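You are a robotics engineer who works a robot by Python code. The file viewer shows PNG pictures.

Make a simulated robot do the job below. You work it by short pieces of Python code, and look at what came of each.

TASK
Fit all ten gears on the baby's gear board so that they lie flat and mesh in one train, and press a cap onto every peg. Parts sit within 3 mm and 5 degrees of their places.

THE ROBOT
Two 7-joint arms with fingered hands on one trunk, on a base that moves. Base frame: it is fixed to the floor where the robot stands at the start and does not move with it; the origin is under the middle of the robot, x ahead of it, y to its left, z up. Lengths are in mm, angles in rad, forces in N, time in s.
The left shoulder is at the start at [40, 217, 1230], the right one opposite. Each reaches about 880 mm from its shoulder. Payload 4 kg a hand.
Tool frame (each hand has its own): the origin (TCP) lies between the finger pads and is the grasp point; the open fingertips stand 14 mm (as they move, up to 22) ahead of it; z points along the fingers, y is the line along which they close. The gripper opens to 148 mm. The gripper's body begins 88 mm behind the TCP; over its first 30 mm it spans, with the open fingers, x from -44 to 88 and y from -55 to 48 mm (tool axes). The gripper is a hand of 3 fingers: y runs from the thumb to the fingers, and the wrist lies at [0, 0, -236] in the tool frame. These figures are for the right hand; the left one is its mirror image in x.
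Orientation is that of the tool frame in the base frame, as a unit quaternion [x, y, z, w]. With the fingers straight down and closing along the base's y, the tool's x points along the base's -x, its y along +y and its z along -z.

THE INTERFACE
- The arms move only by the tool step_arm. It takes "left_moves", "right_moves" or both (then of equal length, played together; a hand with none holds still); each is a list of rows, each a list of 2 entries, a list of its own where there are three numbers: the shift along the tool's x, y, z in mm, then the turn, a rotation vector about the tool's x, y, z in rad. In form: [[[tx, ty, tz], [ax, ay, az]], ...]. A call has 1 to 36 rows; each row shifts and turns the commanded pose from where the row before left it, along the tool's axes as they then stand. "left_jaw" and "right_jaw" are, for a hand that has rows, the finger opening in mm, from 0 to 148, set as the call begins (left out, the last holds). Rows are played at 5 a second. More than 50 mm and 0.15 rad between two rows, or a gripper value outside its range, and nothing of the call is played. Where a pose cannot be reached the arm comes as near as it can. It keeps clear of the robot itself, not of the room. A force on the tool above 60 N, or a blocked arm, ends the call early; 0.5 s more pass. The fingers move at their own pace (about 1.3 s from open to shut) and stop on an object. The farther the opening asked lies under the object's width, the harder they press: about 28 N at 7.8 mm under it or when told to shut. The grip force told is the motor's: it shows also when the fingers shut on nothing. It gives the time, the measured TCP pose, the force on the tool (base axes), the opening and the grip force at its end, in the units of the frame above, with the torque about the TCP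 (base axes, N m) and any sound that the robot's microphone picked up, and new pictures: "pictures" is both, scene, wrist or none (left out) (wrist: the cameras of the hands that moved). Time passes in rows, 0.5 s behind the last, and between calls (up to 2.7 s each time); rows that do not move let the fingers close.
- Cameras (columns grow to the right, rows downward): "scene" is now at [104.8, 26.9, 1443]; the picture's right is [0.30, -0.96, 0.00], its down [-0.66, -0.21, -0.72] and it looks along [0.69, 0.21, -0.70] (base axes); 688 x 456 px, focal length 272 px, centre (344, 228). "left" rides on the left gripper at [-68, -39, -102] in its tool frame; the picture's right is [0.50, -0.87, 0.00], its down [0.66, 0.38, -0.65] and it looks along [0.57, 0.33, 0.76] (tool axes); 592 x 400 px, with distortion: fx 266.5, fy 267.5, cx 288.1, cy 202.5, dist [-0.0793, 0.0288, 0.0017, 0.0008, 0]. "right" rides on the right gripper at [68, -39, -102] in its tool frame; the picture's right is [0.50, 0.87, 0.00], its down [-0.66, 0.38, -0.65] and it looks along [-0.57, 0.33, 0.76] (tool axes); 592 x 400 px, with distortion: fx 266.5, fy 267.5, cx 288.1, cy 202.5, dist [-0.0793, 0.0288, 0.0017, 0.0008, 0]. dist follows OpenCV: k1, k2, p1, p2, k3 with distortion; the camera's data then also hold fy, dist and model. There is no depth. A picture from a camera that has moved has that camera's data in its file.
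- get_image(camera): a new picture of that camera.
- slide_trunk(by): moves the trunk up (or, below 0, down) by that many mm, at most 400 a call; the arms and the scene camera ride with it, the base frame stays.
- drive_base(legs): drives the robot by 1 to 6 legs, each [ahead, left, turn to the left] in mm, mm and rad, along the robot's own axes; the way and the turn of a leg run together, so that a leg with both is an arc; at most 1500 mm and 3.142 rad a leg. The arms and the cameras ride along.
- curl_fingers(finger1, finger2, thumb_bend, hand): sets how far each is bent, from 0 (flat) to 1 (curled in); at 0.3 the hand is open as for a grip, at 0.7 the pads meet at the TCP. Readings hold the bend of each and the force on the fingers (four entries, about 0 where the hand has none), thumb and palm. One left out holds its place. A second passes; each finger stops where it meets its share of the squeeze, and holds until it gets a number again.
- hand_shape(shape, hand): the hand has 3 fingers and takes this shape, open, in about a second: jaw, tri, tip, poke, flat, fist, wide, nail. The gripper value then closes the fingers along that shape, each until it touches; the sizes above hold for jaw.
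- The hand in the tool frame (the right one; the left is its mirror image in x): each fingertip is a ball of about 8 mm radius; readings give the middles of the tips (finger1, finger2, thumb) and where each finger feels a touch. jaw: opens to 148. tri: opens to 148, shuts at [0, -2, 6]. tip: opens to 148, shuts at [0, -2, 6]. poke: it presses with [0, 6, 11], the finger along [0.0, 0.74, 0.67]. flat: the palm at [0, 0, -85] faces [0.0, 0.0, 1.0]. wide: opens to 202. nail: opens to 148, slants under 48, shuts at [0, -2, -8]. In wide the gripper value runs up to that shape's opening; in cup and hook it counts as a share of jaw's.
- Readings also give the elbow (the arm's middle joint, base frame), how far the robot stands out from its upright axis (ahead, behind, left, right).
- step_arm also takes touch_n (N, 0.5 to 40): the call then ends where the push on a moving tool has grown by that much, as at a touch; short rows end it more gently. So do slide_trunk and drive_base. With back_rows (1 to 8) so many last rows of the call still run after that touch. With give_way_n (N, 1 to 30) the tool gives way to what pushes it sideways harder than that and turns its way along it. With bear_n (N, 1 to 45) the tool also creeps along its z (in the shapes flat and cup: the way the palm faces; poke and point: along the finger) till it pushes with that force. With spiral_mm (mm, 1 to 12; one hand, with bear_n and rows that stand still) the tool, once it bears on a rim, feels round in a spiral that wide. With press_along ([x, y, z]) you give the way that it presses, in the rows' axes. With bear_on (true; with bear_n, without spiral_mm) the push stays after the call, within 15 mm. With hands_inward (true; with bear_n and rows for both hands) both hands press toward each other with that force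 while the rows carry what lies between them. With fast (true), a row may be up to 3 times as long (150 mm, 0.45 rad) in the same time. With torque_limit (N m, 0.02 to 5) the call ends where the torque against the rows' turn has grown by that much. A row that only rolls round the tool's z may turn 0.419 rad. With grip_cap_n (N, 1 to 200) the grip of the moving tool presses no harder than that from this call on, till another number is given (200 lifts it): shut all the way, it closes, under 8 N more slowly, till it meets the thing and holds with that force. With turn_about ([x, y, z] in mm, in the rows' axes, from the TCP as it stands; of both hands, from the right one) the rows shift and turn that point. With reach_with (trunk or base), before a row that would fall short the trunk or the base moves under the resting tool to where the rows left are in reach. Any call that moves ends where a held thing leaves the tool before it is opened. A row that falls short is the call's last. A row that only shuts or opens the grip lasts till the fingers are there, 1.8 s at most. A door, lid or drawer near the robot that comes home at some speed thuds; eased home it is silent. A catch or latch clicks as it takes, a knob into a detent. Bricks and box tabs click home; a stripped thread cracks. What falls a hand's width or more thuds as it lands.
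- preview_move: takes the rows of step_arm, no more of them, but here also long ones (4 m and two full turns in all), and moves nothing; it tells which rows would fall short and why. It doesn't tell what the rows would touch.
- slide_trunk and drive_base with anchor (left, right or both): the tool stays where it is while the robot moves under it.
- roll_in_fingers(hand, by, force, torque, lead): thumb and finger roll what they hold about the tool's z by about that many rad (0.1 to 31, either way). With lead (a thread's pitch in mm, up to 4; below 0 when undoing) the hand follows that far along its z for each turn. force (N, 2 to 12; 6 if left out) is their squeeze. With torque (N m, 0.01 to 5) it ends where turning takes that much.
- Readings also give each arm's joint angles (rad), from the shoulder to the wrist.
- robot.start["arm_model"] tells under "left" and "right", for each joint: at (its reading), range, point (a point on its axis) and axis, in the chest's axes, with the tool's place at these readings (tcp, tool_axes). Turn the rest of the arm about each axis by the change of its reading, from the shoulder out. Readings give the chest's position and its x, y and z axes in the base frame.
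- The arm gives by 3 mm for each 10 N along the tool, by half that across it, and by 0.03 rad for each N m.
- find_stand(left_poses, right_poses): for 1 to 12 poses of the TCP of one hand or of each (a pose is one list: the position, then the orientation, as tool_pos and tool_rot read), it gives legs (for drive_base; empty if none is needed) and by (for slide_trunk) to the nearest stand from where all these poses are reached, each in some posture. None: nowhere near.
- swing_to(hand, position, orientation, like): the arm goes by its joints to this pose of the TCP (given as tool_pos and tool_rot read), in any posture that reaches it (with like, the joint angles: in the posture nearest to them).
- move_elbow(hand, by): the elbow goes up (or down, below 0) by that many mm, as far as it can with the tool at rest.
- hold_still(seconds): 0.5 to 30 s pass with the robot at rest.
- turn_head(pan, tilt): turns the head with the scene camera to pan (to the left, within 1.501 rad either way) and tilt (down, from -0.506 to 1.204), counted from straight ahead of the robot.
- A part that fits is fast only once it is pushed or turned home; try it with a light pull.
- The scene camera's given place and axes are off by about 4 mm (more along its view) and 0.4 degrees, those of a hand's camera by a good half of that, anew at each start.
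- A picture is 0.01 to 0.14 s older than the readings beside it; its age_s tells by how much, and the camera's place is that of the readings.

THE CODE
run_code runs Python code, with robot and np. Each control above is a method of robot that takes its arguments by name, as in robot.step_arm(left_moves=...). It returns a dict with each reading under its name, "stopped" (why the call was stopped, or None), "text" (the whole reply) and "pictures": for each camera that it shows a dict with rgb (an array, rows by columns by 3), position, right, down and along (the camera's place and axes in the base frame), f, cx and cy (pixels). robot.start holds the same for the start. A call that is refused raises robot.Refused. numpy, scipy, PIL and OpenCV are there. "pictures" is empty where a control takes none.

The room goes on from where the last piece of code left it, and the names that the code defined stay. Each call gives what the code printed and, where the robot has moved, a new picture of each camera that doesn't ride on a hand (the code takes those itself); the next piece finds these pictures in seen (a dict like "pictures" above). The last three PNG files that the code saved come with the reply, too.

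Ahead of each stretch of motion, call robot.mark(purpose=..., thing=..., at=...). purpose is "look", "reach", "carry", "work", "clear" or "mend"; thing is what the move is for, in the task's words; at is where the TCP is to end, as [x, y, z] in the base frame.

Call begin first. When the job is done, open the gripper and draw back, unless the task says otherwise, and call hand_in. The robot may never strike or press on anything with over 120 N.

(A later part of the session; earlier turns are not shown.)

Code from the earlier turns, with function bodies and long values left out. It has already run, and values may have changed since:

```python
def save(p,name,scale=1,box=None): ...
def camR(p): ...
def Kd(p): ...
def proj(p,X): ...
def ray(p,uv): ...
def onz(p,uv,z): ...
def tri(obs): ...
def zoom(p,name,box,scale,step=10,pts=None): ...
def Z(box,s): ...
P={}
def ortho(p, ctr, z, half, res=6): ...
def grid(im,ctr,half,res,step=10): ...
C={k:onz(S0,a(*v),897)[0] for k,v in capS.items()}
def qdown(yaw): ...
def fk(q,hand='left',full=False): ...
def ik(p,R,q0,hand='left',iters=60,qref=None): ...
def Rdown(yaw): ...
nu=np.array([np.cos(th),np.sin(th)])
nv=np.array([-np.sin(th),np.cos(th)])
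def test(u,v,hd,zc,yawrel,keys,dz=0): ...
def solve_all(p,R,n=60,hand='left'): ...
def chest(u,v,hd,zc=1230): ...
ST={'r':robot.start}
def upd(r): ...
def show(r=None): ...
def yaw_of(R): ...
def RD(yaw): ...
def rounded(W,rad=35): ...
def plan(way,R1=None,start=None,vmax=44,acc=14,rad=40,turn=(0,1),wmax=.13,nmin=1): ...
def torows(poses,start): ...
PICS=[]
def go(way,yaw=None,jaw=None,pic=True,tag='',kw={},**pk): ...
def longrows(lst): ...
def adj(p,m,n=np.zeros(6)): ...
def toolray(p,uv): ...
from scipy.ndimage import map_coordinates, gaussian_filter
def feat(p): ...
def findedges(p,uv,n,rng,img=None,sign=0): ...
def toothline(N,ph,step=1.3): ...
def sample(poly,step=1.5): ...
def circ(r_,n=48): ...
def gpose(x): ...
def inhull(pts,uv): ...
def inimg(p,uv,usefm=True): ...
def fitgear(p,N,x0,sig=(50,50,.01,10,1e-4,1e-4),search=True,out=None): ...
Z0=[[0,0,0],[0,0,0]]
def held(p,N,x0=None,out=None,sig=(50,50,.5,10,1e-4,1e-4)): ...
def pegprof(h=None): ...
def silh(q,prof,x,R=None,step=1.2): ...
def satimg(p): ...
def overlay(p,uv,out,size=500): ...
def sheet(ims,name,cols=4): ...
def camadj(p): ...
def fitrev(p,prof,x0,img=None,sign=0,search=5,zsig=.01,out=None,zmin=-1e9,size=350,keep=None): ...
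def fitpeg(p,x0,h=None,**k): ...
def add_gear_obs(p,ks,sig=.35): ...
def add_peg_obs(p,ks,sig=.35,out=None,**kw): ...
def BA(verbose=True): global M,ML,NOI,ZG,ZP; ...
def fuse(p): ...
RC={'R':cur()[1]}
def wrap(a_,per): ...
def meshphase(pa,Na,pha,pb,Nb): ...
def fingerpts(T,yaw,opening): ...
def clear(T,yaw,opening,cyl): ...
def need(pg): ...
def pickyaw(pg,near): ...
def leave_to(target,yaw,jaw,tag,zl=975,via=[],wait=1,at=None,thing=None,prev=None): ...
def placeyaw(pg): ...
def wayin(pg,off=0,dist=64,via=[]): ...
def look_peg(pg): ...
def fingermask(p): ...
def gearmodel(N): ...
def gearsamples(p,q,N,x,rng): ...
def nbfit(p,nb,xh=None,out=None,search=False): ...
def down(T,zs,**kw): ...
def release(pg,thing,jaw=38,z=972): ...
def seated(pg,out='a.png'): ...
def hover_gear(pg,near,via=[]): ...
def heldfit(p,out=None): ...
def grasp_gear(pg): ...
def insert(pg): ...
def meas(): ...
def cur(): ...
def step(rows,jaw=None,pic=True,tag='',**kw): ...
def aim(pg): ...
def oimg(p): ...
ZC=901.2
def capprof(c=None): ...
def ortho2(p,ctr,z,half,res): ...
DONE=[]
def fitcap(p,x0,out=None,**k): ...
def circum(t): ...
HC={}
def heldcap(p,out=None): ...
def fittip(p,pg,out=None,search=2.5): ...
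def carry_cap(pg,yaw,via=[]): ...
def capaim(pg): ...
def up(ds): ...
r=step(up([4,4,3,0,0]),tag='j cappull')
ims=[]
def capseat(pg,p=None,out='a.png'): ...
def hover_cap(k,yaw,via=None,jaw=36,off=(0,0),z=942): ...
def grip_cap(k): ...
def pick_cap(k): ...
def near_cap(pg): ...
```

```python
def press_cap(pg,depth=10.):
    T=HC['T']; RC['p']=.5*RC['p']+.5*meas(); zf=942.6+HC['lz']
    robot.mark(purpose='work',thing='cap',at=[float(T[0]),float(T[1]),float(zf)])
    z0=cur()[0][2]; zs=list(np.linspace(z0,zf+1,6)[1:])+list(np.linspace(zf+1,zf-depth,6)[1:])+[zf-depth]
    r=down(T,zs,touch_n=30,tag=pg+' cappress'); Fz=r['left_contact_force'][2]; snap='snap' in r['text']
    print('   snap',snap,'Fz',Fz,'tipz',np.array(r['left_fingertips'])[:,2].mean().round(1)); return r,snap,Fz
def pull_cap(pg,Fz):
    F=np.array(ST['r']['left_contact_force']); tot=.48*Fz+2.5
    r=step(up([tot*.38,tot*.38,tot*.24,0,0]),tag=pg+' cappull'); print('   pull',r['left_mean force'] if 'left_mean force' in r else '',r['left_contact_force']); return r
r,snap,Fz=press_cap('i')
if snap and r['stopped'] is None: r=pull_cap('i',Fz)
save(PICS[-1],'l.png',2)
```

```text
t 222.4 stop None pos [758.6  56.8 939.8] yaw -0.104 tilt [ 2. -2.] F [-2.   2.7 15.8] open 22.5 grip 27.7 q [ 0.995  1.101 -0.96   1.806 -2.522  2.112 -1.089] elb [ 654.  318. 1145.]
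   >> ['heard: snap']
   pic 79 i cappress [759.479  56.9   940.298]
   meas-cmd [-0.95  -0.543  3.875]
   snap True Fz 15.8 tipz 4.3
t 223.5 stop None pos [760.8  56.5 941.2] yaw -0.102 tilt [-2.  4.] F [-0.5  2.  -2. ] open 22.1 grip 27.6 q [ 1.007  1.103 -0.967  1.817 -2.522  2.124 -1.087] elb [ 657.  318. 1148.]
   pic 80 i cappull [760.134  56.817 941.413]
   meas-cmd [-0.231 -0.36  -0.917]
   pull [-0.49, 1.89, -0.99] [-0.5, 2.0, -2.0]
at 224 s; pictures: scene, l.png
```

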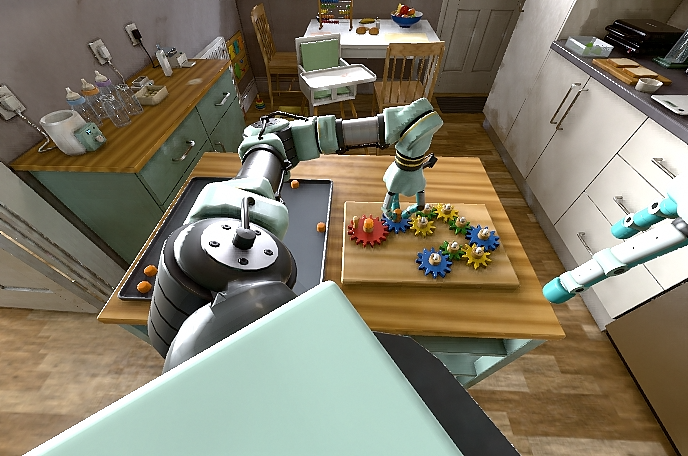

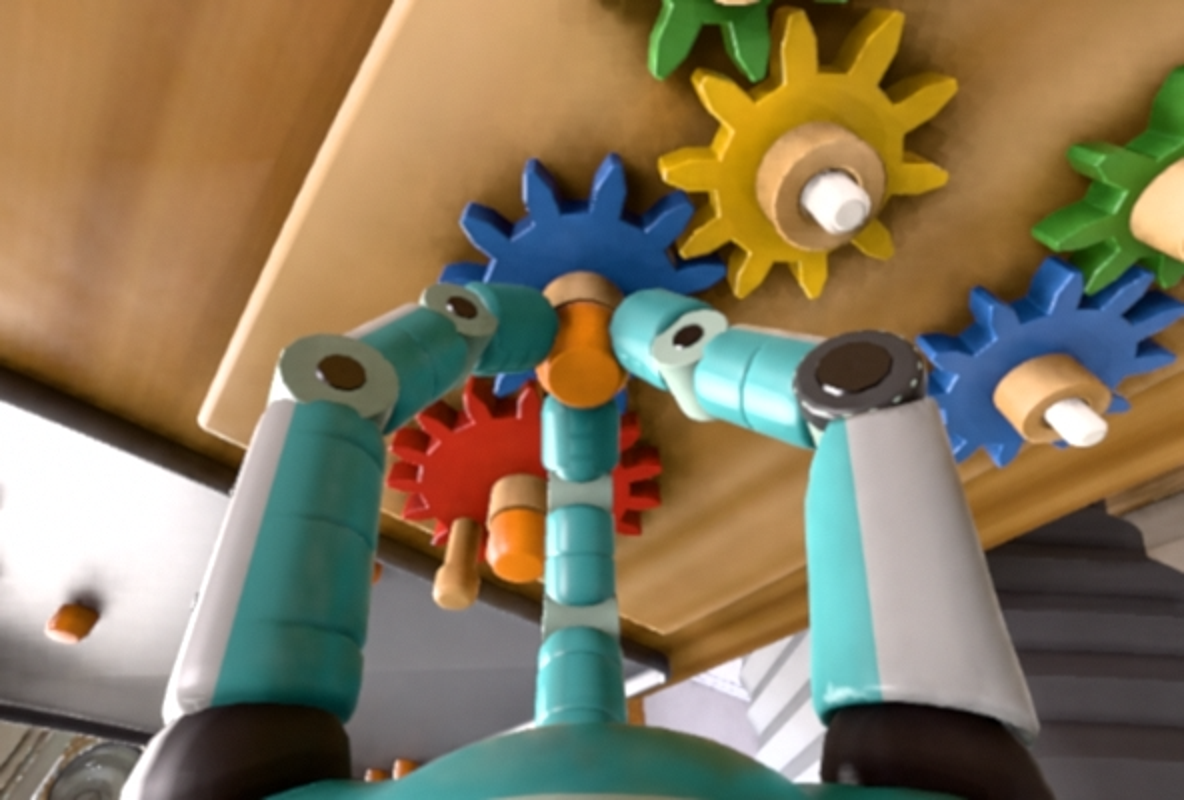

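```python
def pull_cap(pg,depth=10.):
    tot=depth+2.6
    r=step(up([tot*.38,tot*.38,tot*.24,0,0]),tag=pg+' cappull'); print('   pull',r['left_mean force']); return r['left_mean force'][2]
r=step(up([2,0,0]),tag='i pull2'); print(r['left_mean force'])
if r['left_mean force'][2]<-2.5:
    release('i','cap',jaw=36,z=978); capseat('i',out='s.png'); DONE.append(('c4','i'))
    hover_cap('c7',.3); pick_cap('c7'); carry_cap('h',-.1); e=near_cap('h')
```

```text
t 224.2 stop None pos [760.9  56.5 941.7] yaw -0.104 tilt [-4.  2.] F [-1.7  1.2 -8.3] open 21.7 grip 28.0 q [ 1.011  1.105 -0.969  1.817 -2.52   2.128 -1.089] elb [ 656.  317. 1147.]
   pic 81 i pull2 [760.274  56.734 941.909]
   meas-cmd [ 0.158 -0.212 -0.256]
[-1.61, 1.82, -7.36]
t 227.3 stop None pos [760.7  57.  977.1] yaw -0.102 tilt [-2.  0.] F [-0.7  0.1  0.4] open 36.2 grip 0.1 q [ 1.112  1.115 -0.995  1.826 -2.512  2.213 -1.126] elb [ 662.  316. 1164.]
   pic 82 i clear [760.684  56.481 976.652]
   meas-cmd [ 0.313 -0.286 -1.348]
   cap on i (array([760.784,  56.261, 942.5  ]), 0.66, 1.0, 0.18) top z by peg axis 941.6 side err 0.9
t 230.4 stop None pos [756.8 455.3 943. ] yaw 0.305 tilt [ 3. -4.] F [-0.9 -0.4  0.1] open 36.3 grip 0.0 q [ 0.867  1.916 -1.372  1.536 -1.669  1.307 -1.356] elb [ 499.  500. 1298.]
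   pic 83 c7 hover [757.178 455.141 942.792]
   meas-cmd [-1.56  -0.016  0.792]
   seen c7 (array([758.268, 454.966, 901.2  ]), 0.18, 1.0, 0.07) was [758.738 455.158 901.2  ]
t 233.6 stop stopped in row 13 (left hand): the force on the tool changed by as much as was asked; the commanded pose now lies on the row's line, as far along as the tool got pos [760.6 454.7 900. ] yaw 0.305 tilt [ 3. -4.] F [-0.8  0.2 -0.1] open 37.5 grip 0.0 q [ 0.866  1.852 -1.471  1.496 -1.628  1.18  -1.318] elb [ 515.  490. 1281.]
   meas-cmd [ 1.957 -0.069  3.4  ]
t 235.6 stop None pos [760.7 455.5 899.7] yaw 0.305 tilt [ 3. -4.] F [0.  0.2 0.6] open 19.6 grip 28.0 q [ 0.866  1.854 -1.473  1.499 -1.628  1.178 -1.316] elb [ 515.  490. 1281.]
   pic 84 c7 grip [760.443 454.33  899.324]
   meas-cmd [-0.157 -0.37  -0.676]
   forces [22.9, 24.0, 0.0, 0.1, 24.0, 0.1]
   cap in tool [ 1.999  1.706 -1.786] (0.17, 0.44, 0.38) tips [2.129 1.993] tipz 5.1
t 239.2 stop None pos [759.  -11.1 988.1] yaw -0.104 tilt [-0. -4.] F [-0.8  0.2  0.7] open 19.5 grip 28.2 q [ 1.253  0.955 -1.101  1.733 -2.539  2.258 -1.075] elb [ 682.  254. 1169.]
   pic 85 h capover [758.633 -11.35  988.226]
   meas-cmd [-2.589  0.7    0.226]
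   cap in tool [ 1.857  2.401 -1.789] (0.7, 0.53, 0.17) tips [2.129 1.993] tipz 5.1
   peg h (array([759.715, -10.209, 938.87 ]), 0.22, 0.55, 0.44) was [759.404 -10.153 938.87 ]
t 240.3 stop None pos [760.3 -11.2 955.2] yaw -0.104 tilt [-0. -4.] F [-0.6  1.1  0.5] open 19.5 grip 28.2 q [ 1.18   0.946 -1.091  1.717 -2.543  2.183 -1.047] elb [ 678.  256. 1153.]
   pic 86 h capnear [760.564 -11.7   955.67 ]
   meas-cmd [-0.667  0.936 -0.83 ]
   xy err [ 0.667 -0.936]
at 240 s; pictures: scene, g.png, a.png, l.png
```

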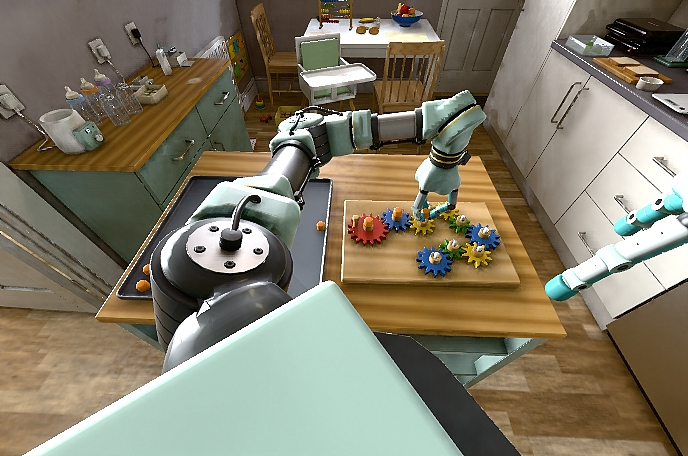

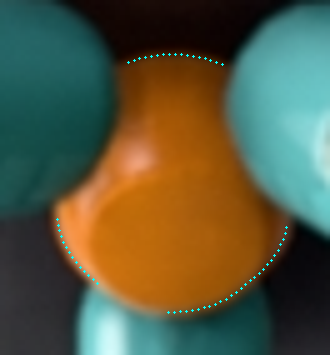

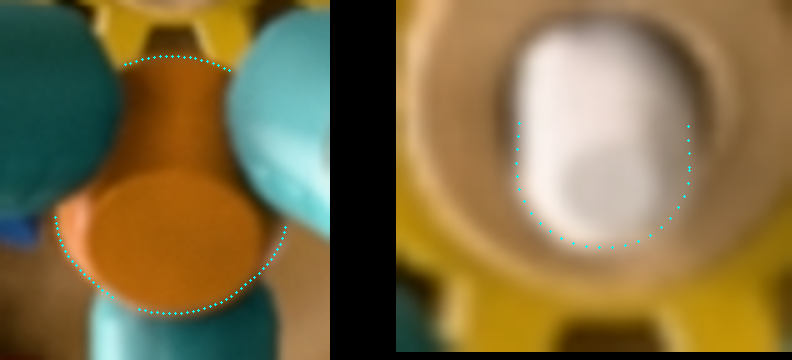

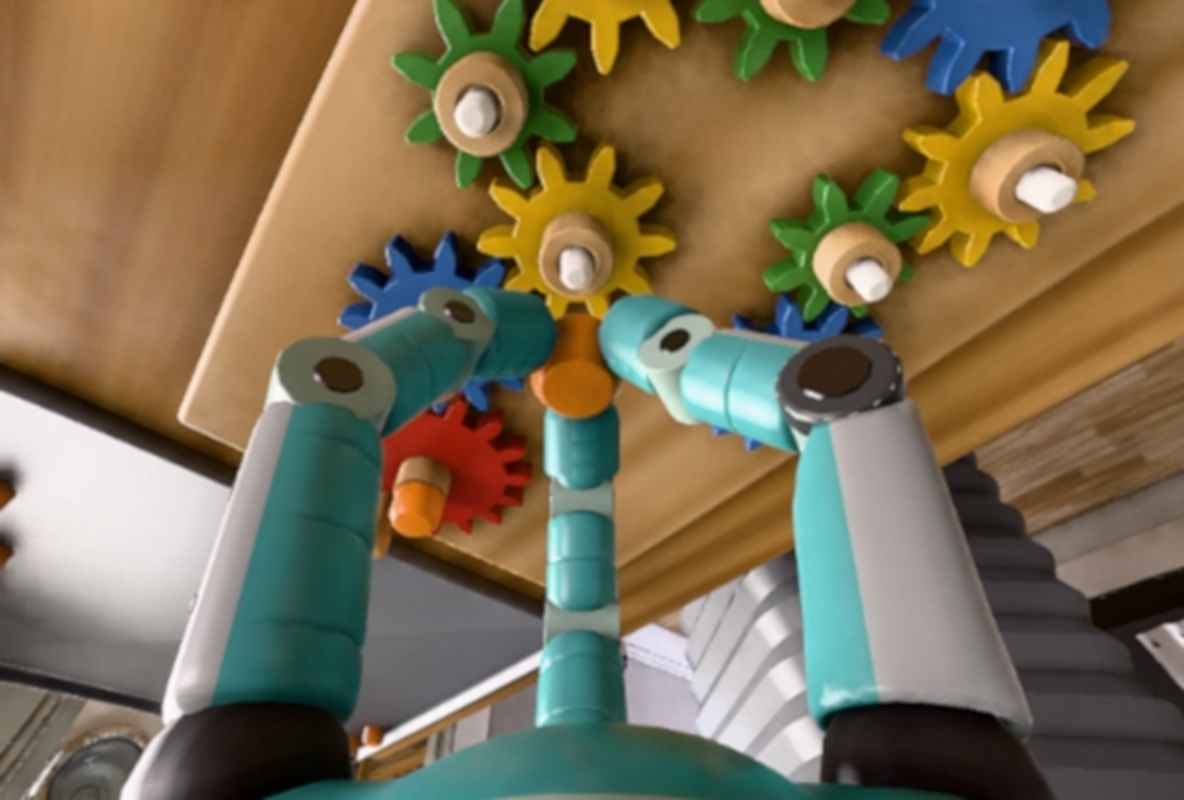

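```python
def pull_cap(pg,Fz):
    tot=.31*Fz+6.0
    r=step(up([tot*.38,tot*.38,tot*.24,0,0]),tag=pg+' cappull'); print('   pull',r['left_mean force']); return r['left_mean force'][2]
def finish_cap(k,pg,jaw=36):
    r,snap,Fz=press_cap(pg)
    assert snap and r['stopped'] is None,'no snap'
    f=pull_cap(pg,Fz)
    if f>-2.2:
        r=step(up([1.3,0,0]),tag=pg+' pull2'); f=r['left_mean force'][2]; print('   pull2',f)
    assert f<-2.2,'pull'
    release(pg,'cap',jaw=jaw,z=978); capseat(pg,out='s.png'); DONE.append((k,pg))
finish_cap('c7','h',jaw=34)
hover_cap('c6',np.radians(-45.6),via=[[725,130,992]],jaw=34,off=5.5*nv,z=932)
```

```text
t 242.7 stop None pos [760.  -13.3 939.2] yaw -0.1 tilt [ 4. -4.] F [-3.   3.8 16.6] open 20.5 grip 28.5 q [ 1.138  0.937 -1.086  1.7   -2.546  2.131 -1.03 ] elb [ 677.  252. 1142.]
   >> ['heard: snap']
   pic 87 h cappress [760.184 -13.125 939.386]
   meas-cmd [-0.596 -1.058  3.594]
   snap True Fz 16.6 tipz 4.6
t 244.0 stop None pos [760.1 -12.4 941.1] yaw -0.102 tilt [-2.  0.] F [-1.7  2.6 -1.5] open 20.3 grip 28.3 q [ 1.148  0.939 -1.093  1.707 -2.543  2.142 -1.03 ] elb [ 676.  253. 1143.]
   pic 88 h cappull [760.356 -13.134 940.708]
   meas-cmd [-0.432 -0.587 -1.879]
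   pull [-2.37, 2.19, -1.19]
t 244.7 stop None pos [760.2 -12.3 941.4] yaw -0.102 tilt [-2.  0.] F [-1.6  0.9 -5.2] open 20.4 grip 28.5 q [ 1.148  0.941 -1.093  1.71  -2.541  2.143 -1.03 ] elb [ 676.  253. 1143.]
   pic 89 h pull2 [760.458 -13.026 941.011]
   meas-cmd [-0.216 -0.049 -1.202]
   pull2 -4.01
t 247.8 stop None pos [761.  -13.  977.9] yaw -0.102 tilt [-0. -2.] F [ 0.2  0.5 -0.5] open 34.3 grip 0.0 q [ 1.244  0.949 -1.119  1.717 -2.524  2.215 -1.056] elb [ 681.  255. 1168.]
   pic 90 h clear [761.551 -13.37  977.688]
   meas-cmd [ 0.637 -0.258 -0.312]
   cap on h (array([759.45 ,  -9.564, 942.5  ]), 0.5, 1.0, 0.31) top z by peg axis 943.0 side err 0.5
t 250.2 stop None pos [692.3 248.5 931.7] yaw -0.797 tilt [-0.  4.] F [-0.3 -0.1  0. ] open 34.3 grip 0.0 q [ 0.956  1.731 -1.248  2.135 -2.098  1.522 -1.684] elb [ 548.  475. 1255.]
   pic 91 c6 hover [692.461 248.327 932.047]
   meas-cmd [-1.421 -1.027  0.047]
   seen c6 (array([694.976, 244.39 , 901.2  ]), 0.45, 1.0, -0.13) was [695.246 244.026 901.2  ]
at 250 s; pictures: scene, s.png, h.png, l.png
```

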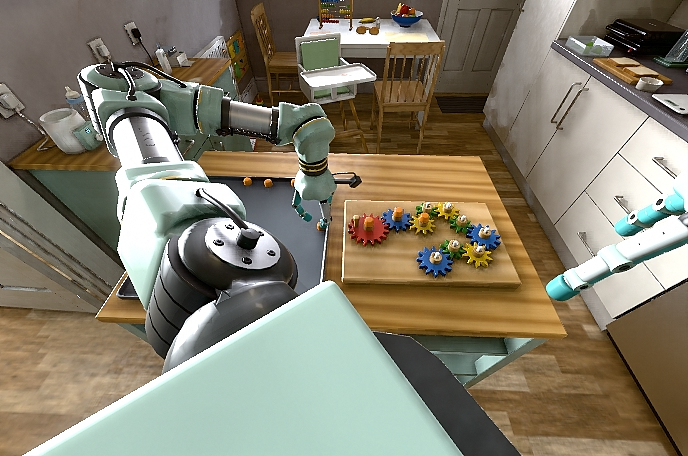

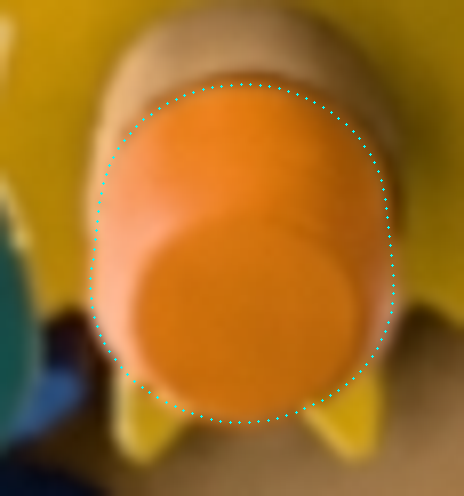

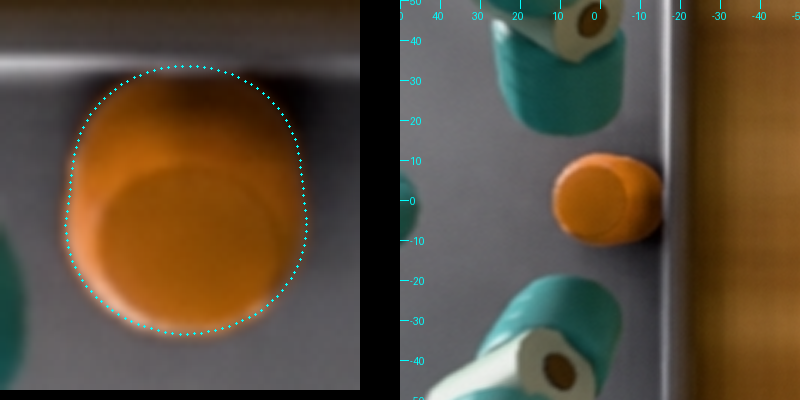

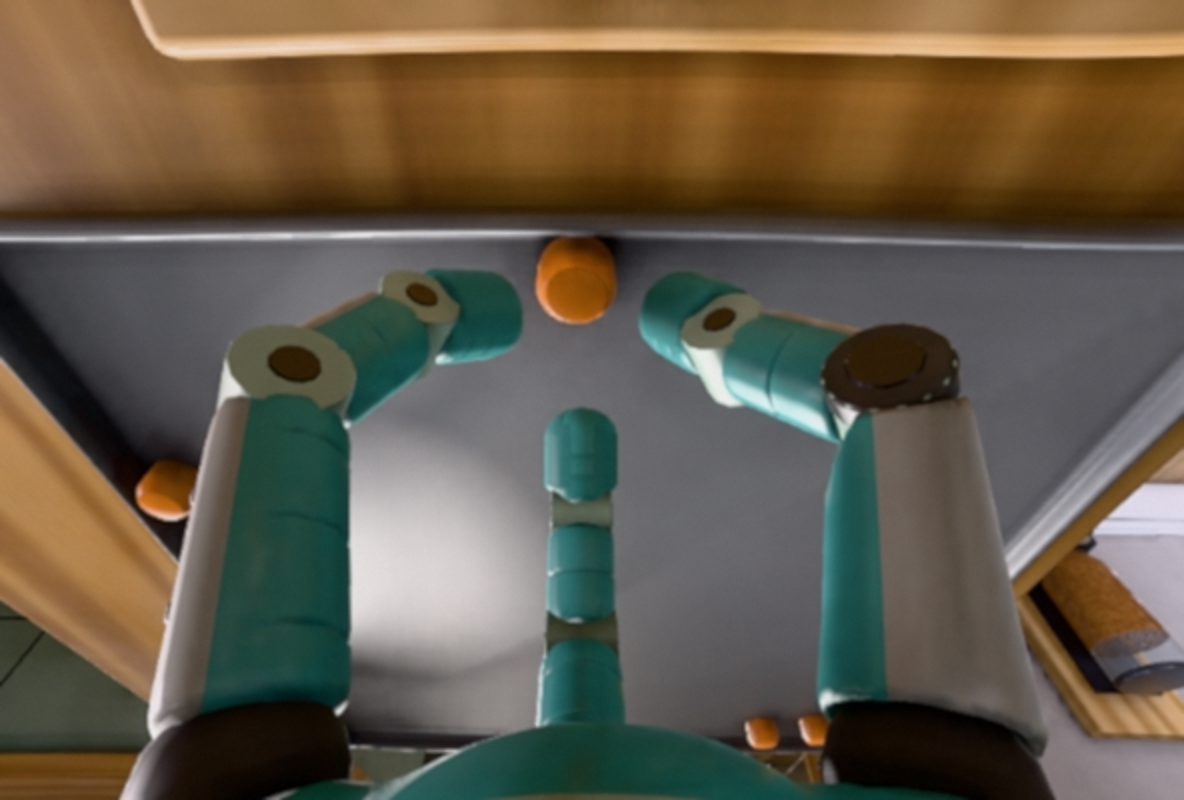

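```python
def pick_rim_cap(k,off):
    T=C[k][:2]+off
    go([[*T,916]],None,tag=k+' low',vmax=9,acc=5)
    p=PICS[-1]; f=fitcap(p,C[k],search=2); T=.5*(f[0][:2]+C[k][:2])+off; print('   seen',f,'err',T-meas()[:2])
    RC['p']=.35*RC['p']+.65*meas()
    r=down(T,[913,910,907,904.5,902.5,901,899.6,898.4,897.3,896.3],touch_n=2,tag=k+' touch')
    p=PICS[-1]; f=fitcap(p,C[k],search=2); print('   cap rel',p['tR'].inv().apply(f[0]-p['tp']),r['left_finger forces']); save(p,'l.png',2); return r
r=pick_rim_cap('c6',6*nv)
```

```text
t 251.3 stop None pos [695.4 248.7 917. ] yaw -0.797 tilt [-0.  4.] F [ 0.3 -0.1 -0.3] open 34.3 grip 0.1 q [ 0.935  1.717 -1.279  2.115 -2.105  1.468 -1.663] elb [ 550.  472. 1248.]
   pic 92 c6 low [695.374 248.854 916.865]
   meas-cmd [ 1.887 -1.348  0.865]
   seen (array([695.762, 244.1  , 901.2  ]), 0.57, 1.0, -0.1) err [-1.494  1.204]
t 253.5 stop stopped in row 9 (left hand): the force on the tool changed by as much as was asked; the commanded pose now lies on the row's line, as far along as the tool got pos [693.2 250.2 900.1] yaw -0.797 tilt [-0.  4.] F [ 0.  -0.1 -0.4] open 34.3 grip 0.0 q [ 0.911  1.705 -1.311  2.105 -2.114  1.408 -1.634] elb [ 553.  469. 1246.]
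   pic 93 c6 touch [693.429 250.458 900.38 ]
   meas-cmd [-0.451  0.401  4.08 ]
   cap rel [-5.371 -3.215 -0.839] [0.1, 0.0, 0.1, 0.0, 0.0, 0.0]
at 253 s; pictures: scene, l.png
```

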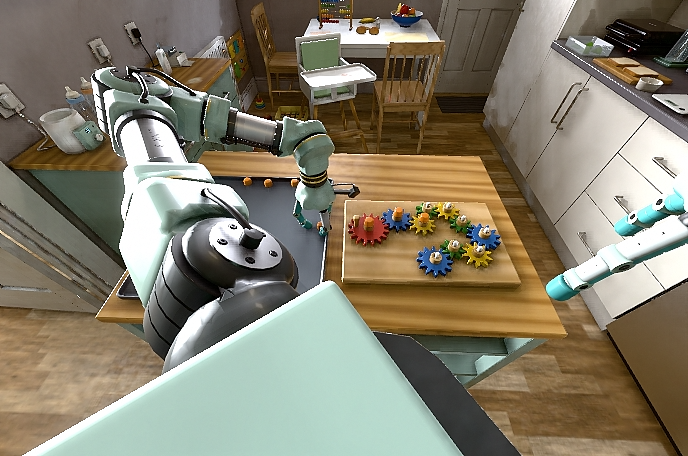

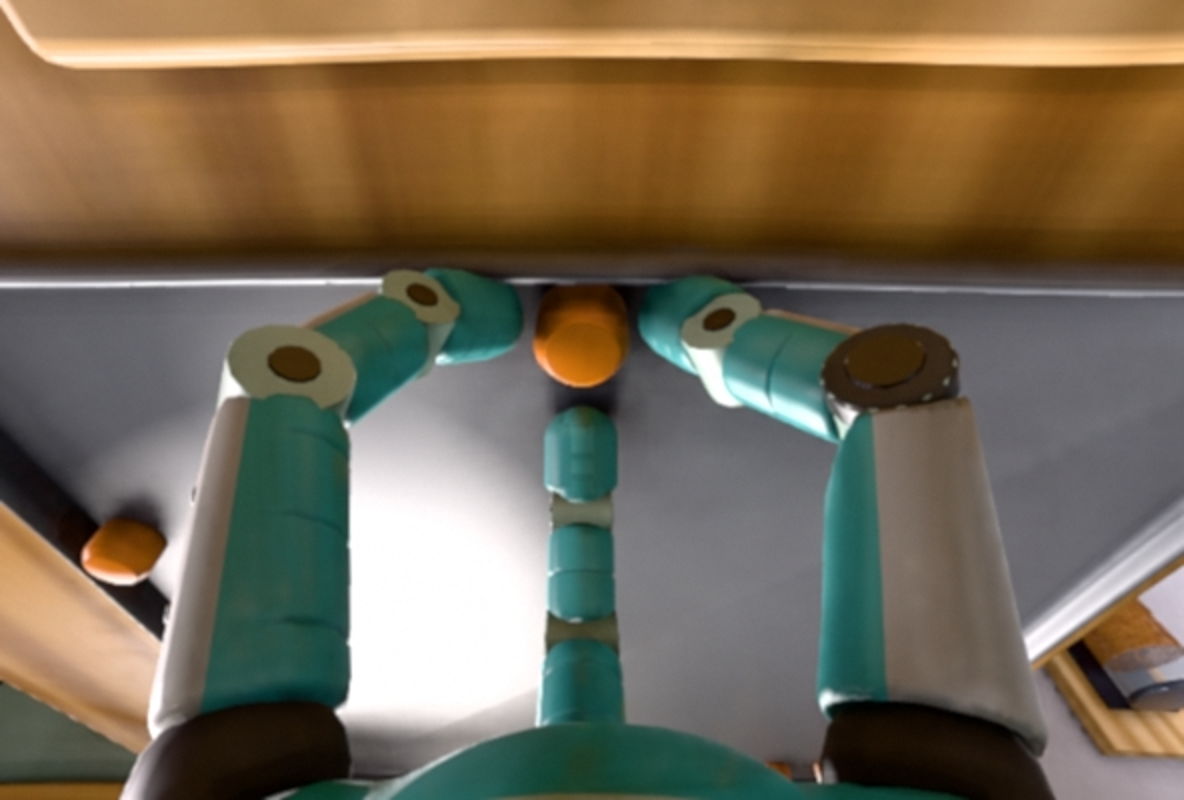

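```python
grip_cap('c6'); save(PICS[-1],'l.png',2); print(ST['r']['left_fingertips'])
```

```text
t 255.8 stop stopped in row 4 (left hand): the held thing left the tool; the commanded pose is now the measured one pos [692.9 250.7 900.1] yaw -0.797 tilt [-0.  4.] F [-0.2  0.9  0. ] open 4.2 grip 0.1 q [ 0.909  1.707 -1.311  2.105 -2.114  1.405 -1.634] elb [ 551.  471. 1246.]
   pic 94 c6 grip [693.31  251.156 900.41 ]
   meas-cmd [-0.119  0.697  0.03 ]
   forces [0.6, 0.0, 0.0, 0.0, 0.0, 0.0]
Traceback (most recent call last):
  File "code75", line 2, in <module>
    grip_cap('c6'); save(PICS[-1],'l.png',2); print(ST['r']['left_fingertips'])
    ~~~~~~~~^^^^^^
  File "code70", line 13, in grip_cap
    assert 16<r['left_opening']<24 and r['left_grasp_force']>8,'grip'
           ^^^^^^^^^^^^^^^^^^^^^^^^^^^^^^^^^^^^^^^^^^^^^^^^^^^
AssertionError: grip
at 256 s; pictures: scene
```

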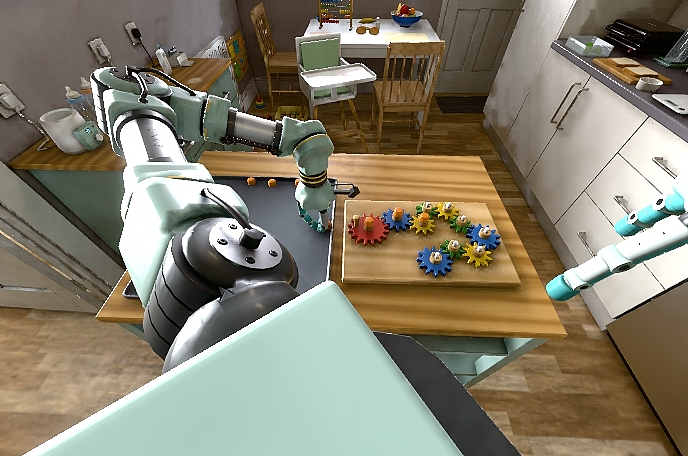

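```python
save(PICS[-1],'l.png',2.5); print(ST['r']['text'])
zoom(seen['scene'],'a.png',(230,165,370,290),9)
save(robot.get_image(camera='right')['pictures']['right'],'r.png',2)
```

```text
time_s: 255.8
left_tool_pos: [692.9, 250.7, 900.1]
left_tool_rot: [0.388, 0.922, 0.002, -0.001]
left_contact_force: [-0.2, 0.9, 0.0]
left_mean force: [-0.12, 0.09, 1.06]
left_torque: [0.05, -0.02, -0.01]
left_opening: 4.2
left_grasp_force: 0.1
left_shape: jaw
left_bend: [0.68, 0.71, 0.67]
left_finger forces: [0.6, 0.0, 0.0, 0.0, 0.0, 0.0]
left_fingertips: [[-9.9, 6.3, 6.0], [4.5, 1.8, 6.1], [-0.1, -13.5, 5.8]]
left_touch: [[-8.3, 2.7, 10.8], -, -]
left_joint angles: [0.909, 1.707, -1.311, 2.105, -2.114, 1.405, -1.634]
left_elbow: [551.0, 470.6, 1245.7]
right_tool_pos: [461.2, -190.7, 1200.3]
right_tool_rot: [0.342, 0.94, 0.001, -0.002]
right_contact_force: [-0.2, 1.0, 0.2]
right_mean force: [-0.21, 0.14, -0.01]
right_torque: [0.0, 0.0, -0.01]
right_opening: 147.8
right_grasp_force: 0.2
right_shape: jaw
right_bend: [0.3, 0.3, 0.3]
right_finger forces: [0.0, 0.1, 0.0, 0.0, 0.0, 0.0]
right_fingertips: [[71.1, 41.3, 6.1], [-70.7, 41.0, 5.1], [0.3, -81.9, 6.9]]
right_joint angles: [1.955, 0.192, -1.349, 1.763, -1.92, 2.21, 2.449]
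right_elbow: [281.4, -397.9, 1367.3]
left joints allow a turn about the tool's z of: [1.396, -4.712]
trunk travel left (down, up): [-398.0, 108.0]
robot x, y, heading: [160.2, 42.8, -0.696]
stands out: [465.0, 276.0, 650.0, 313.0]
chest position: [162.8, 41.3, 1227.2]
chest axes: [[0.7678, -0.6407, -0.0032], [0.6407, 0.7678, -0.0022], [0.0039, -0.0003, 1.0]]
head pan, tilt: [0.979, 0.852]
stopped in row 4 (left hand): the held thing left the tool; the commanded pose is now the measured one
at 256 s; pictures: l.png, a.png, r.png
```

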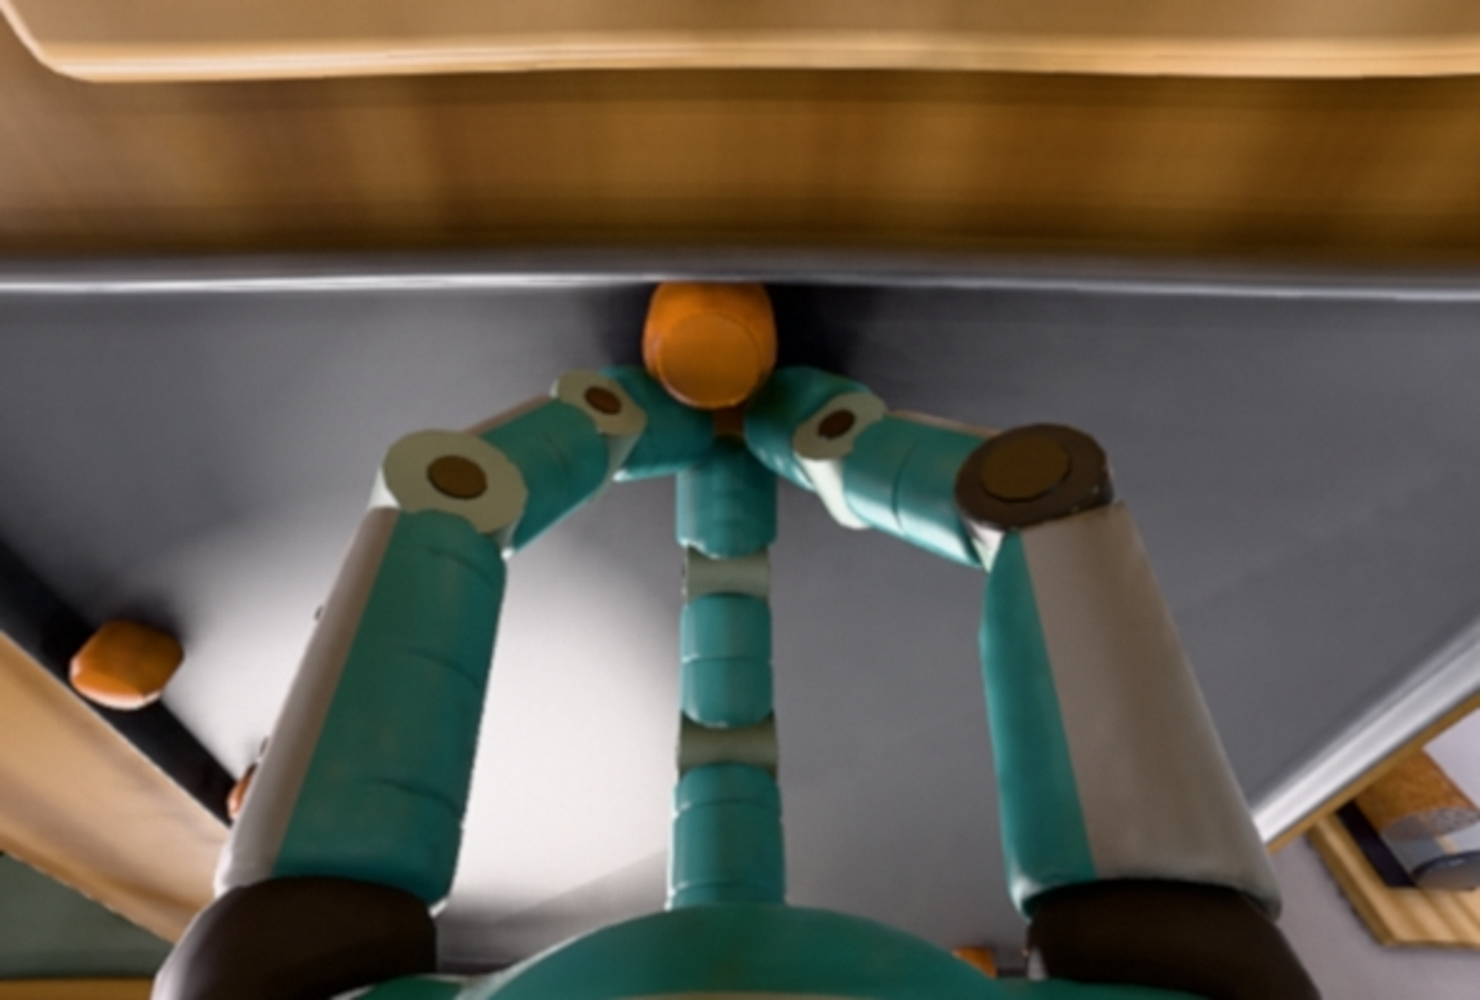

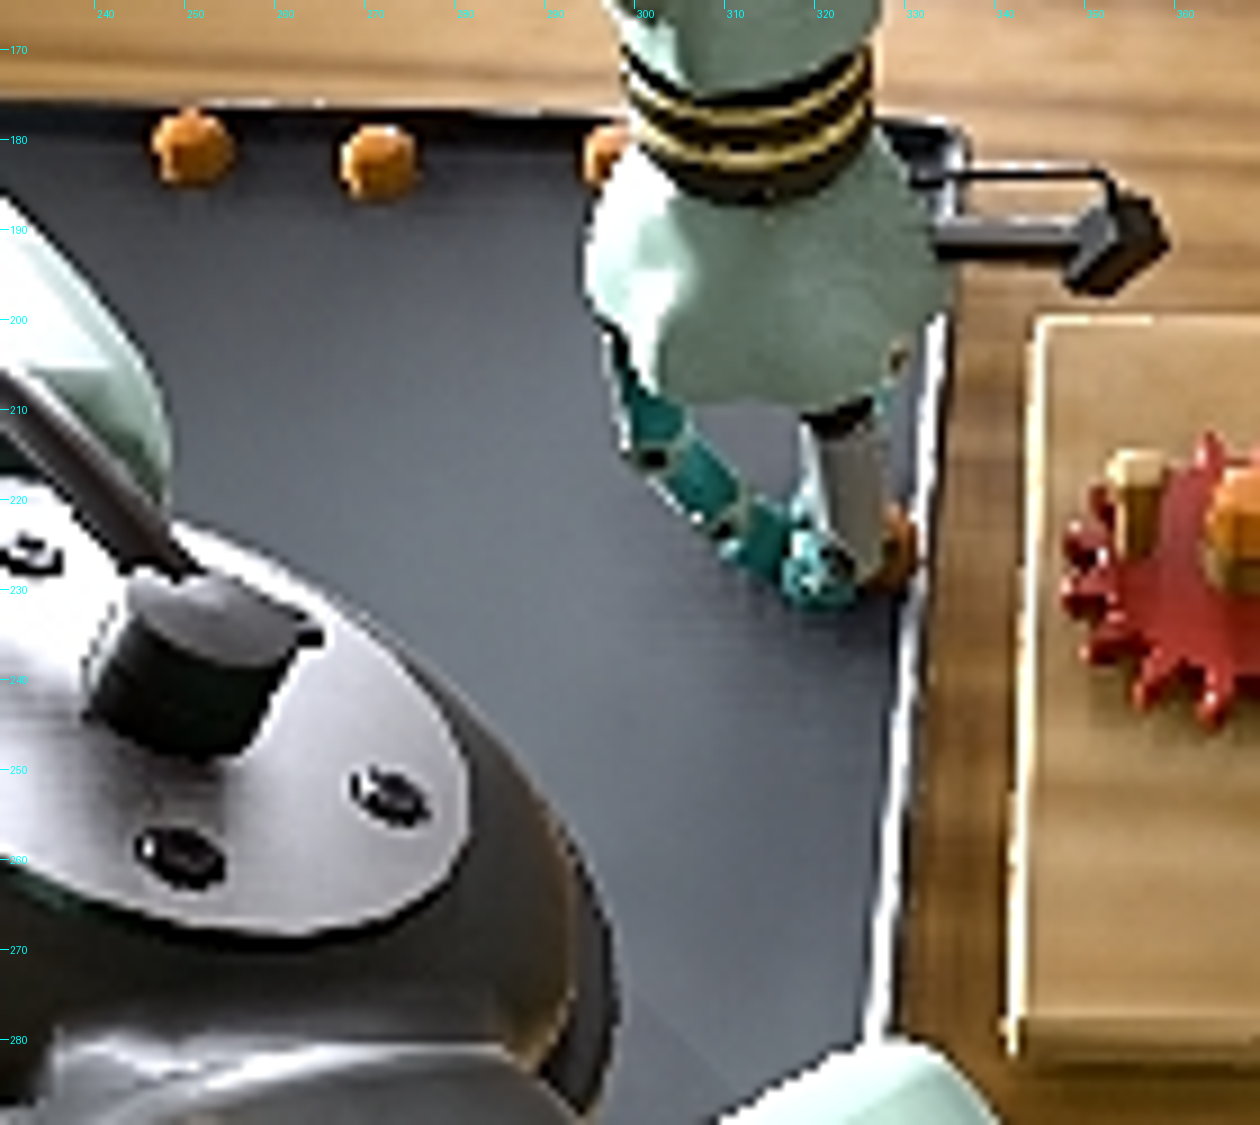

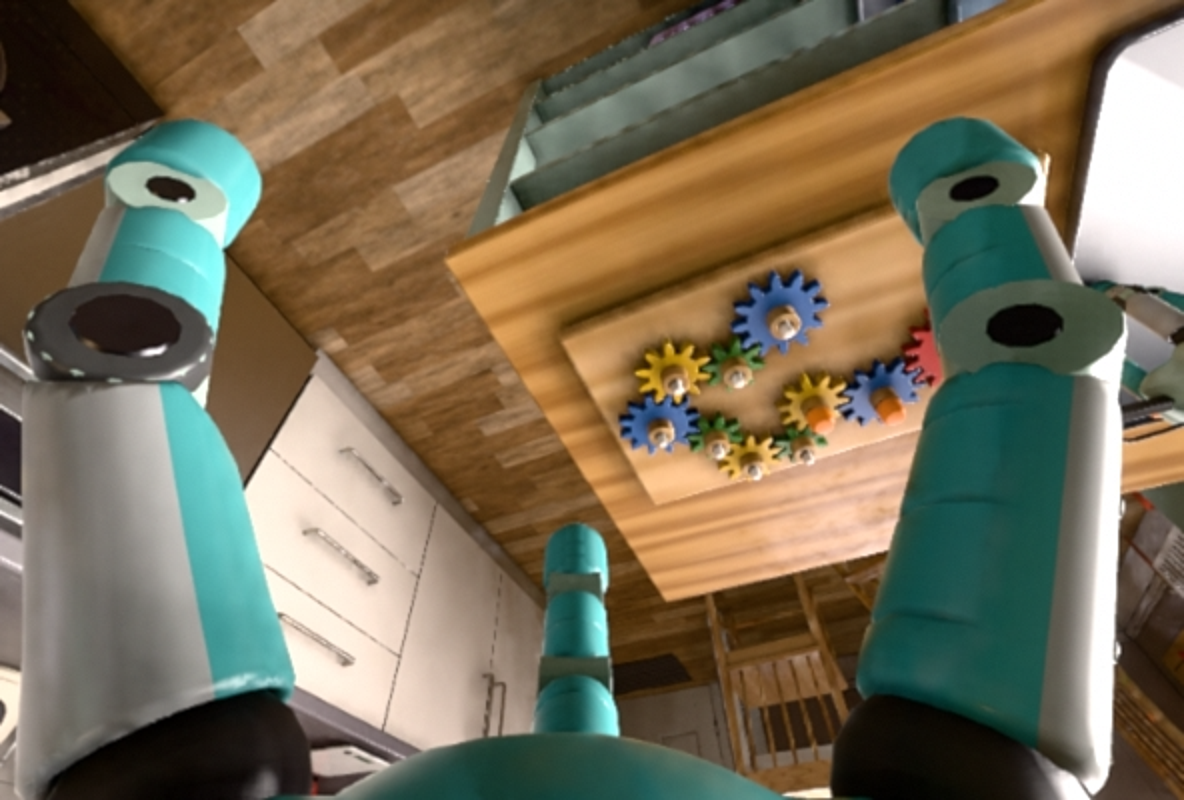

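```python
p=PICS[-1]; x0=p['tp']+p['tR'].apply([-18,-9,0]); x0[2]=ZC
def rimkeep(v0): return lambda uv: uv[:,1]>v0
ims=[]; f=fitcap(p,x0,search=5,out=ims,size=400,keep=rimkeep(118)); print(f,p['tR'].inv().apply(f[0]-p['tp']),'moved',(f[0]-C['c6'])[:2]@np.c_[nu,nv])
ims.append(ortho2(p,f[0],897,50,4)); ims.append(ortho2(PICS[93],f[0],897,50,4)); sheet(ims,'a.png')
for i in (93,94):
    q=camadj(PICS[i]); g=PICS[i]['rgb'].astype(float).mean(2); E=[]
    for u in (60,120,180,400,460,520):
        v=100+np.argmax(gaussian_filter(g[100:(150 if i==93 else 122),u-2:u+3].mean(1),.7)); E.append(onz(q,(u,v),897)[0][:2]@np.c_[nu,nv])
    print(i,np.array(E).round(1).tolist())
```

```text
(array([702.141, 228.942, 901.2  ]), 0.41, 0.57, 0.38) [-22.049  -9.228  -0.875] moved [  3.107 -16.743]
93 [[839.5, 46.6], [810.6, 46.7], [782.7, 46.7], [685.2, 47.9], [657.5, 47.8], [628.8, 48.2]]
94 [[832.1, 34.3], [805.4, 34.5], [779.5, 34.2], [688.9, 34.8], [663.2, 35.0], [636.9, 35.2]]
at 256 s; pictures: a.png
```

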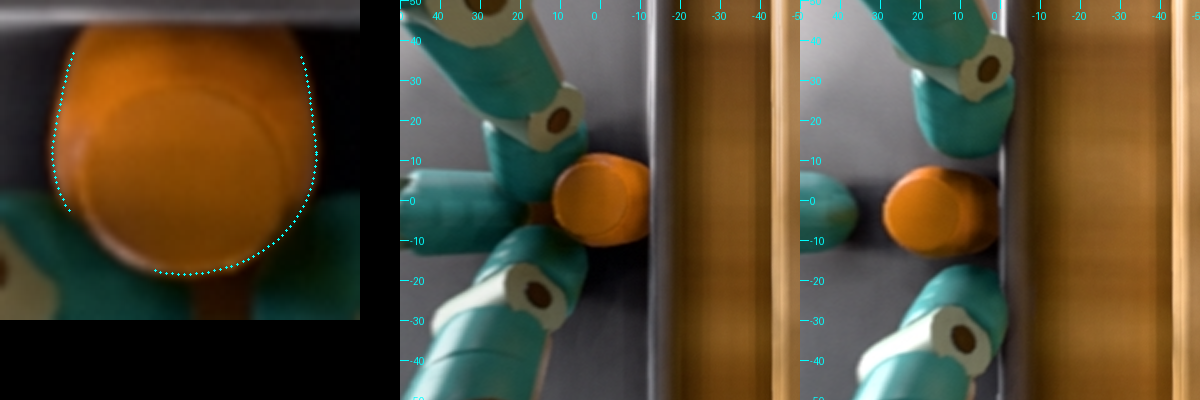

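```python
C['c6']=f[0]; SH=-12.7*nv
for k in ('c1','c2','c3','c8','c9','c10'): C[k][:2]+=SH
RC['p']=meas(); p0,R0_=cur(); T=C['c6'][:2]+9.0*nv
robot.mark(purpose='mend',thing='cap',at=[float(T[0]),float(T[1]),901.])
a0=p0[:2]+nu*((T-p0[:2])@nu)+1.0*nv
poses=[(np.r_[a0,901.3],R0_)]*2+[(np.r_[a0+(T-a0)*s,901.3],R0_) for s in (.25,.5,.72,.88,1)]
r=step(torows(poses,(p0,R0_)),jaw=35,touch_n=2,tag='c6 slide')
p=PICS[-1]; ims=[]; f=fitcap(p,C['c6'],search=3,out=ims,keep=rimkeep(140)); print(f,p['tR'].inv().apply(f[0]-p['tp']),(f[0]-p['tp'])[:2]@np.c_[nu,nv]); save(p,'l.png',2.5); print(r['left_fingertips'])
```

```text
t 258.0 stop None pos [701.  238.8 902.2] yaw -0.797 tilt [-0.  4.] F [-0.7  1.4  0.1] open 34.9 grip 0.0 q [ 0.915  1.667 -1.283  2.091 -2.131  1.454 -1.63 ] elb [ 560.  465. 1239.]
   pic 95 c6 slide [700.415 238.159 901.623]
   meas-cmd [0.507 0.498 0.323]
(array([701.41 , 228.976, 901.2  ]), 0.53, 0.77, 0.06) [-7.257 -5.715  0.394] [-1.315 -9.142]
[[-21.1, 13.3, 5.5], [22.6, 13.0, 6.0], [-0.3, -25.4, 6.1]]
at 258 s; pictures: scene, l.png
```

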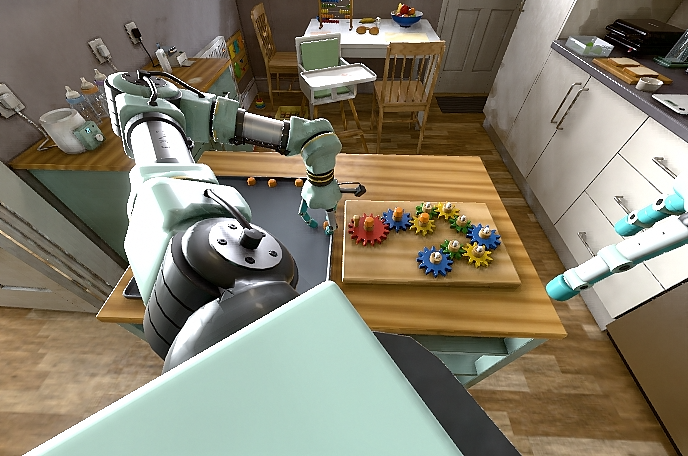

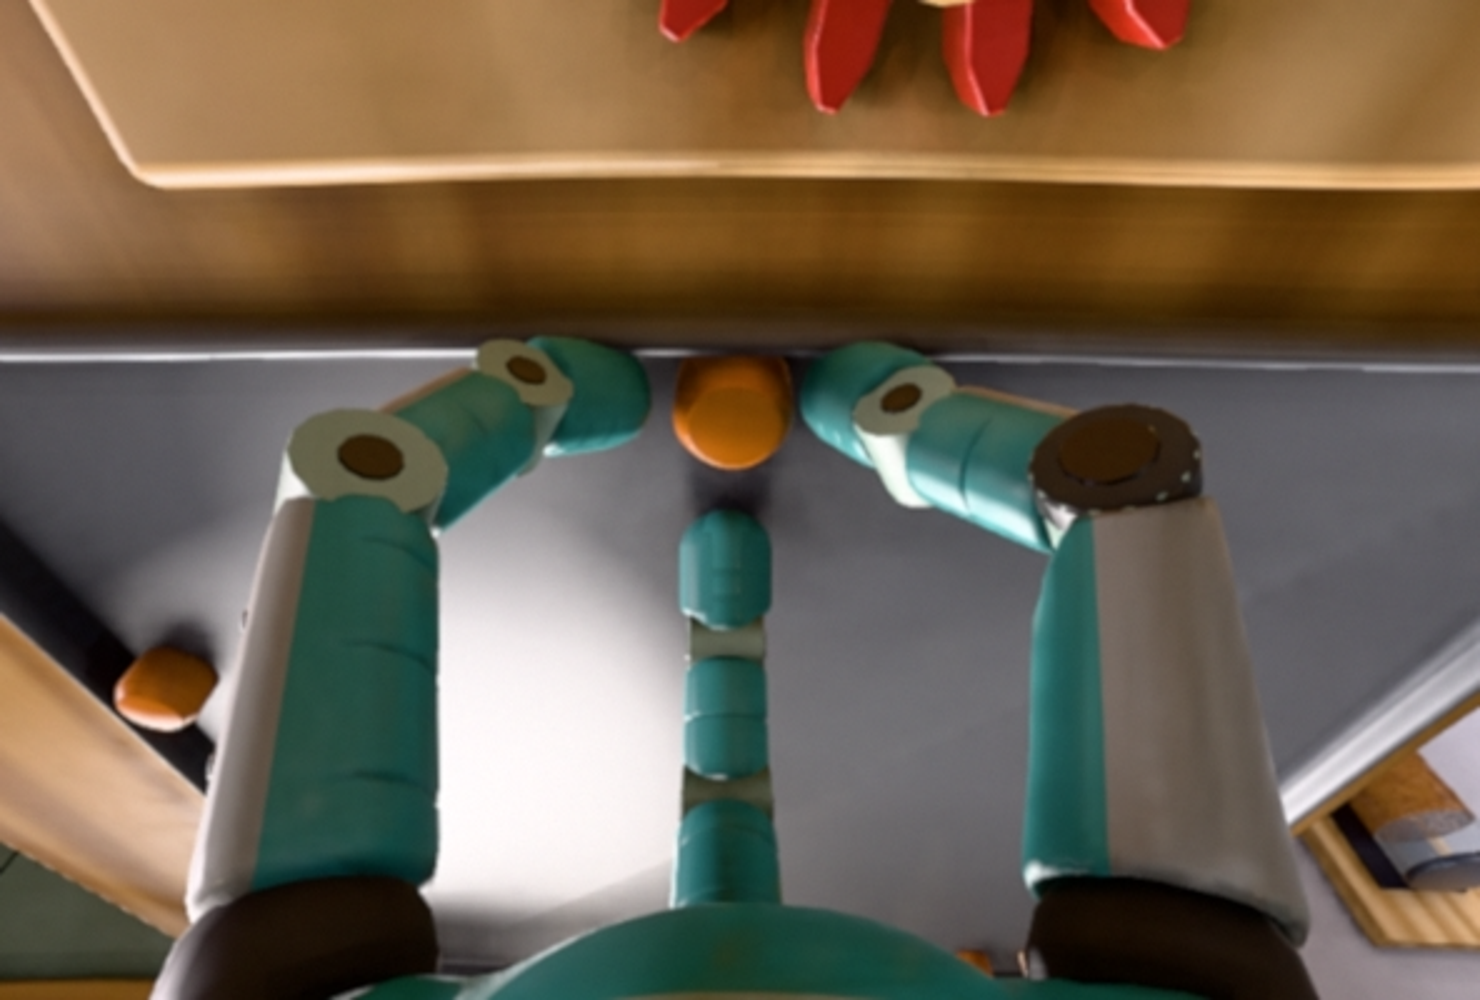

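```python
p0,R0_=cur(); a0=p0[:2]-.9*nu-.6*nv
poses=[(np.r_[a0,900.8],R0_)]*3+[(np.r_[a0+d*nv,900.8],R0_) for d in (2,5,8,10.5,12)]
r=step(torows(poses,(p0,R0_)),jaw=24,tag='c6 drag'); print(r['left_fingertips'],r['left_finger forces'])
p=PICS[-1]; save(p,'l.png',2.5)
x0=p['tp']+p['tR'].apply([-6,-4,0]); x0[2]=ZC; ims=[]; f=fitcap(p,x0,search=6,out=ims); print(f,p['tR'].inv().apply(f[0]-p['tp']),(f[0]-C['c6'])[:2]@np.c_[nu,nv]); sheet(ims,'a.png')
```

```text
t 259.9 stop None pos [695.9 247.3 900. ] yaw -0.797 tilt [-0.  4.] F [ 0.4 -0.5  0. ] open 24.8 grip 3.0 q [ 0.904  1.696 -1.295  2.098 -2.115  1.419 -1.637] elb [ 556.  466. 1245.]
   pic 96 c6 drag [695.786 248.112 900.332]
   meas-cmd [-0.573 -0.518 -0.468]
[[-17.6, 10.5, 6.2], [13.6, 8.3, 4.5], [0.0, -19.9, 6.5]] [2.8, 0.0, 0.0, 0.0, 3.0, 0.0]
(array([697.41 , 241.188, 901.2  ]), 0.47, 0.66, 0.02) [-6.085 -3.676 -0.891] [-1.544 13.037]
at 260 s; pictures: scene, l.png, a.png
```

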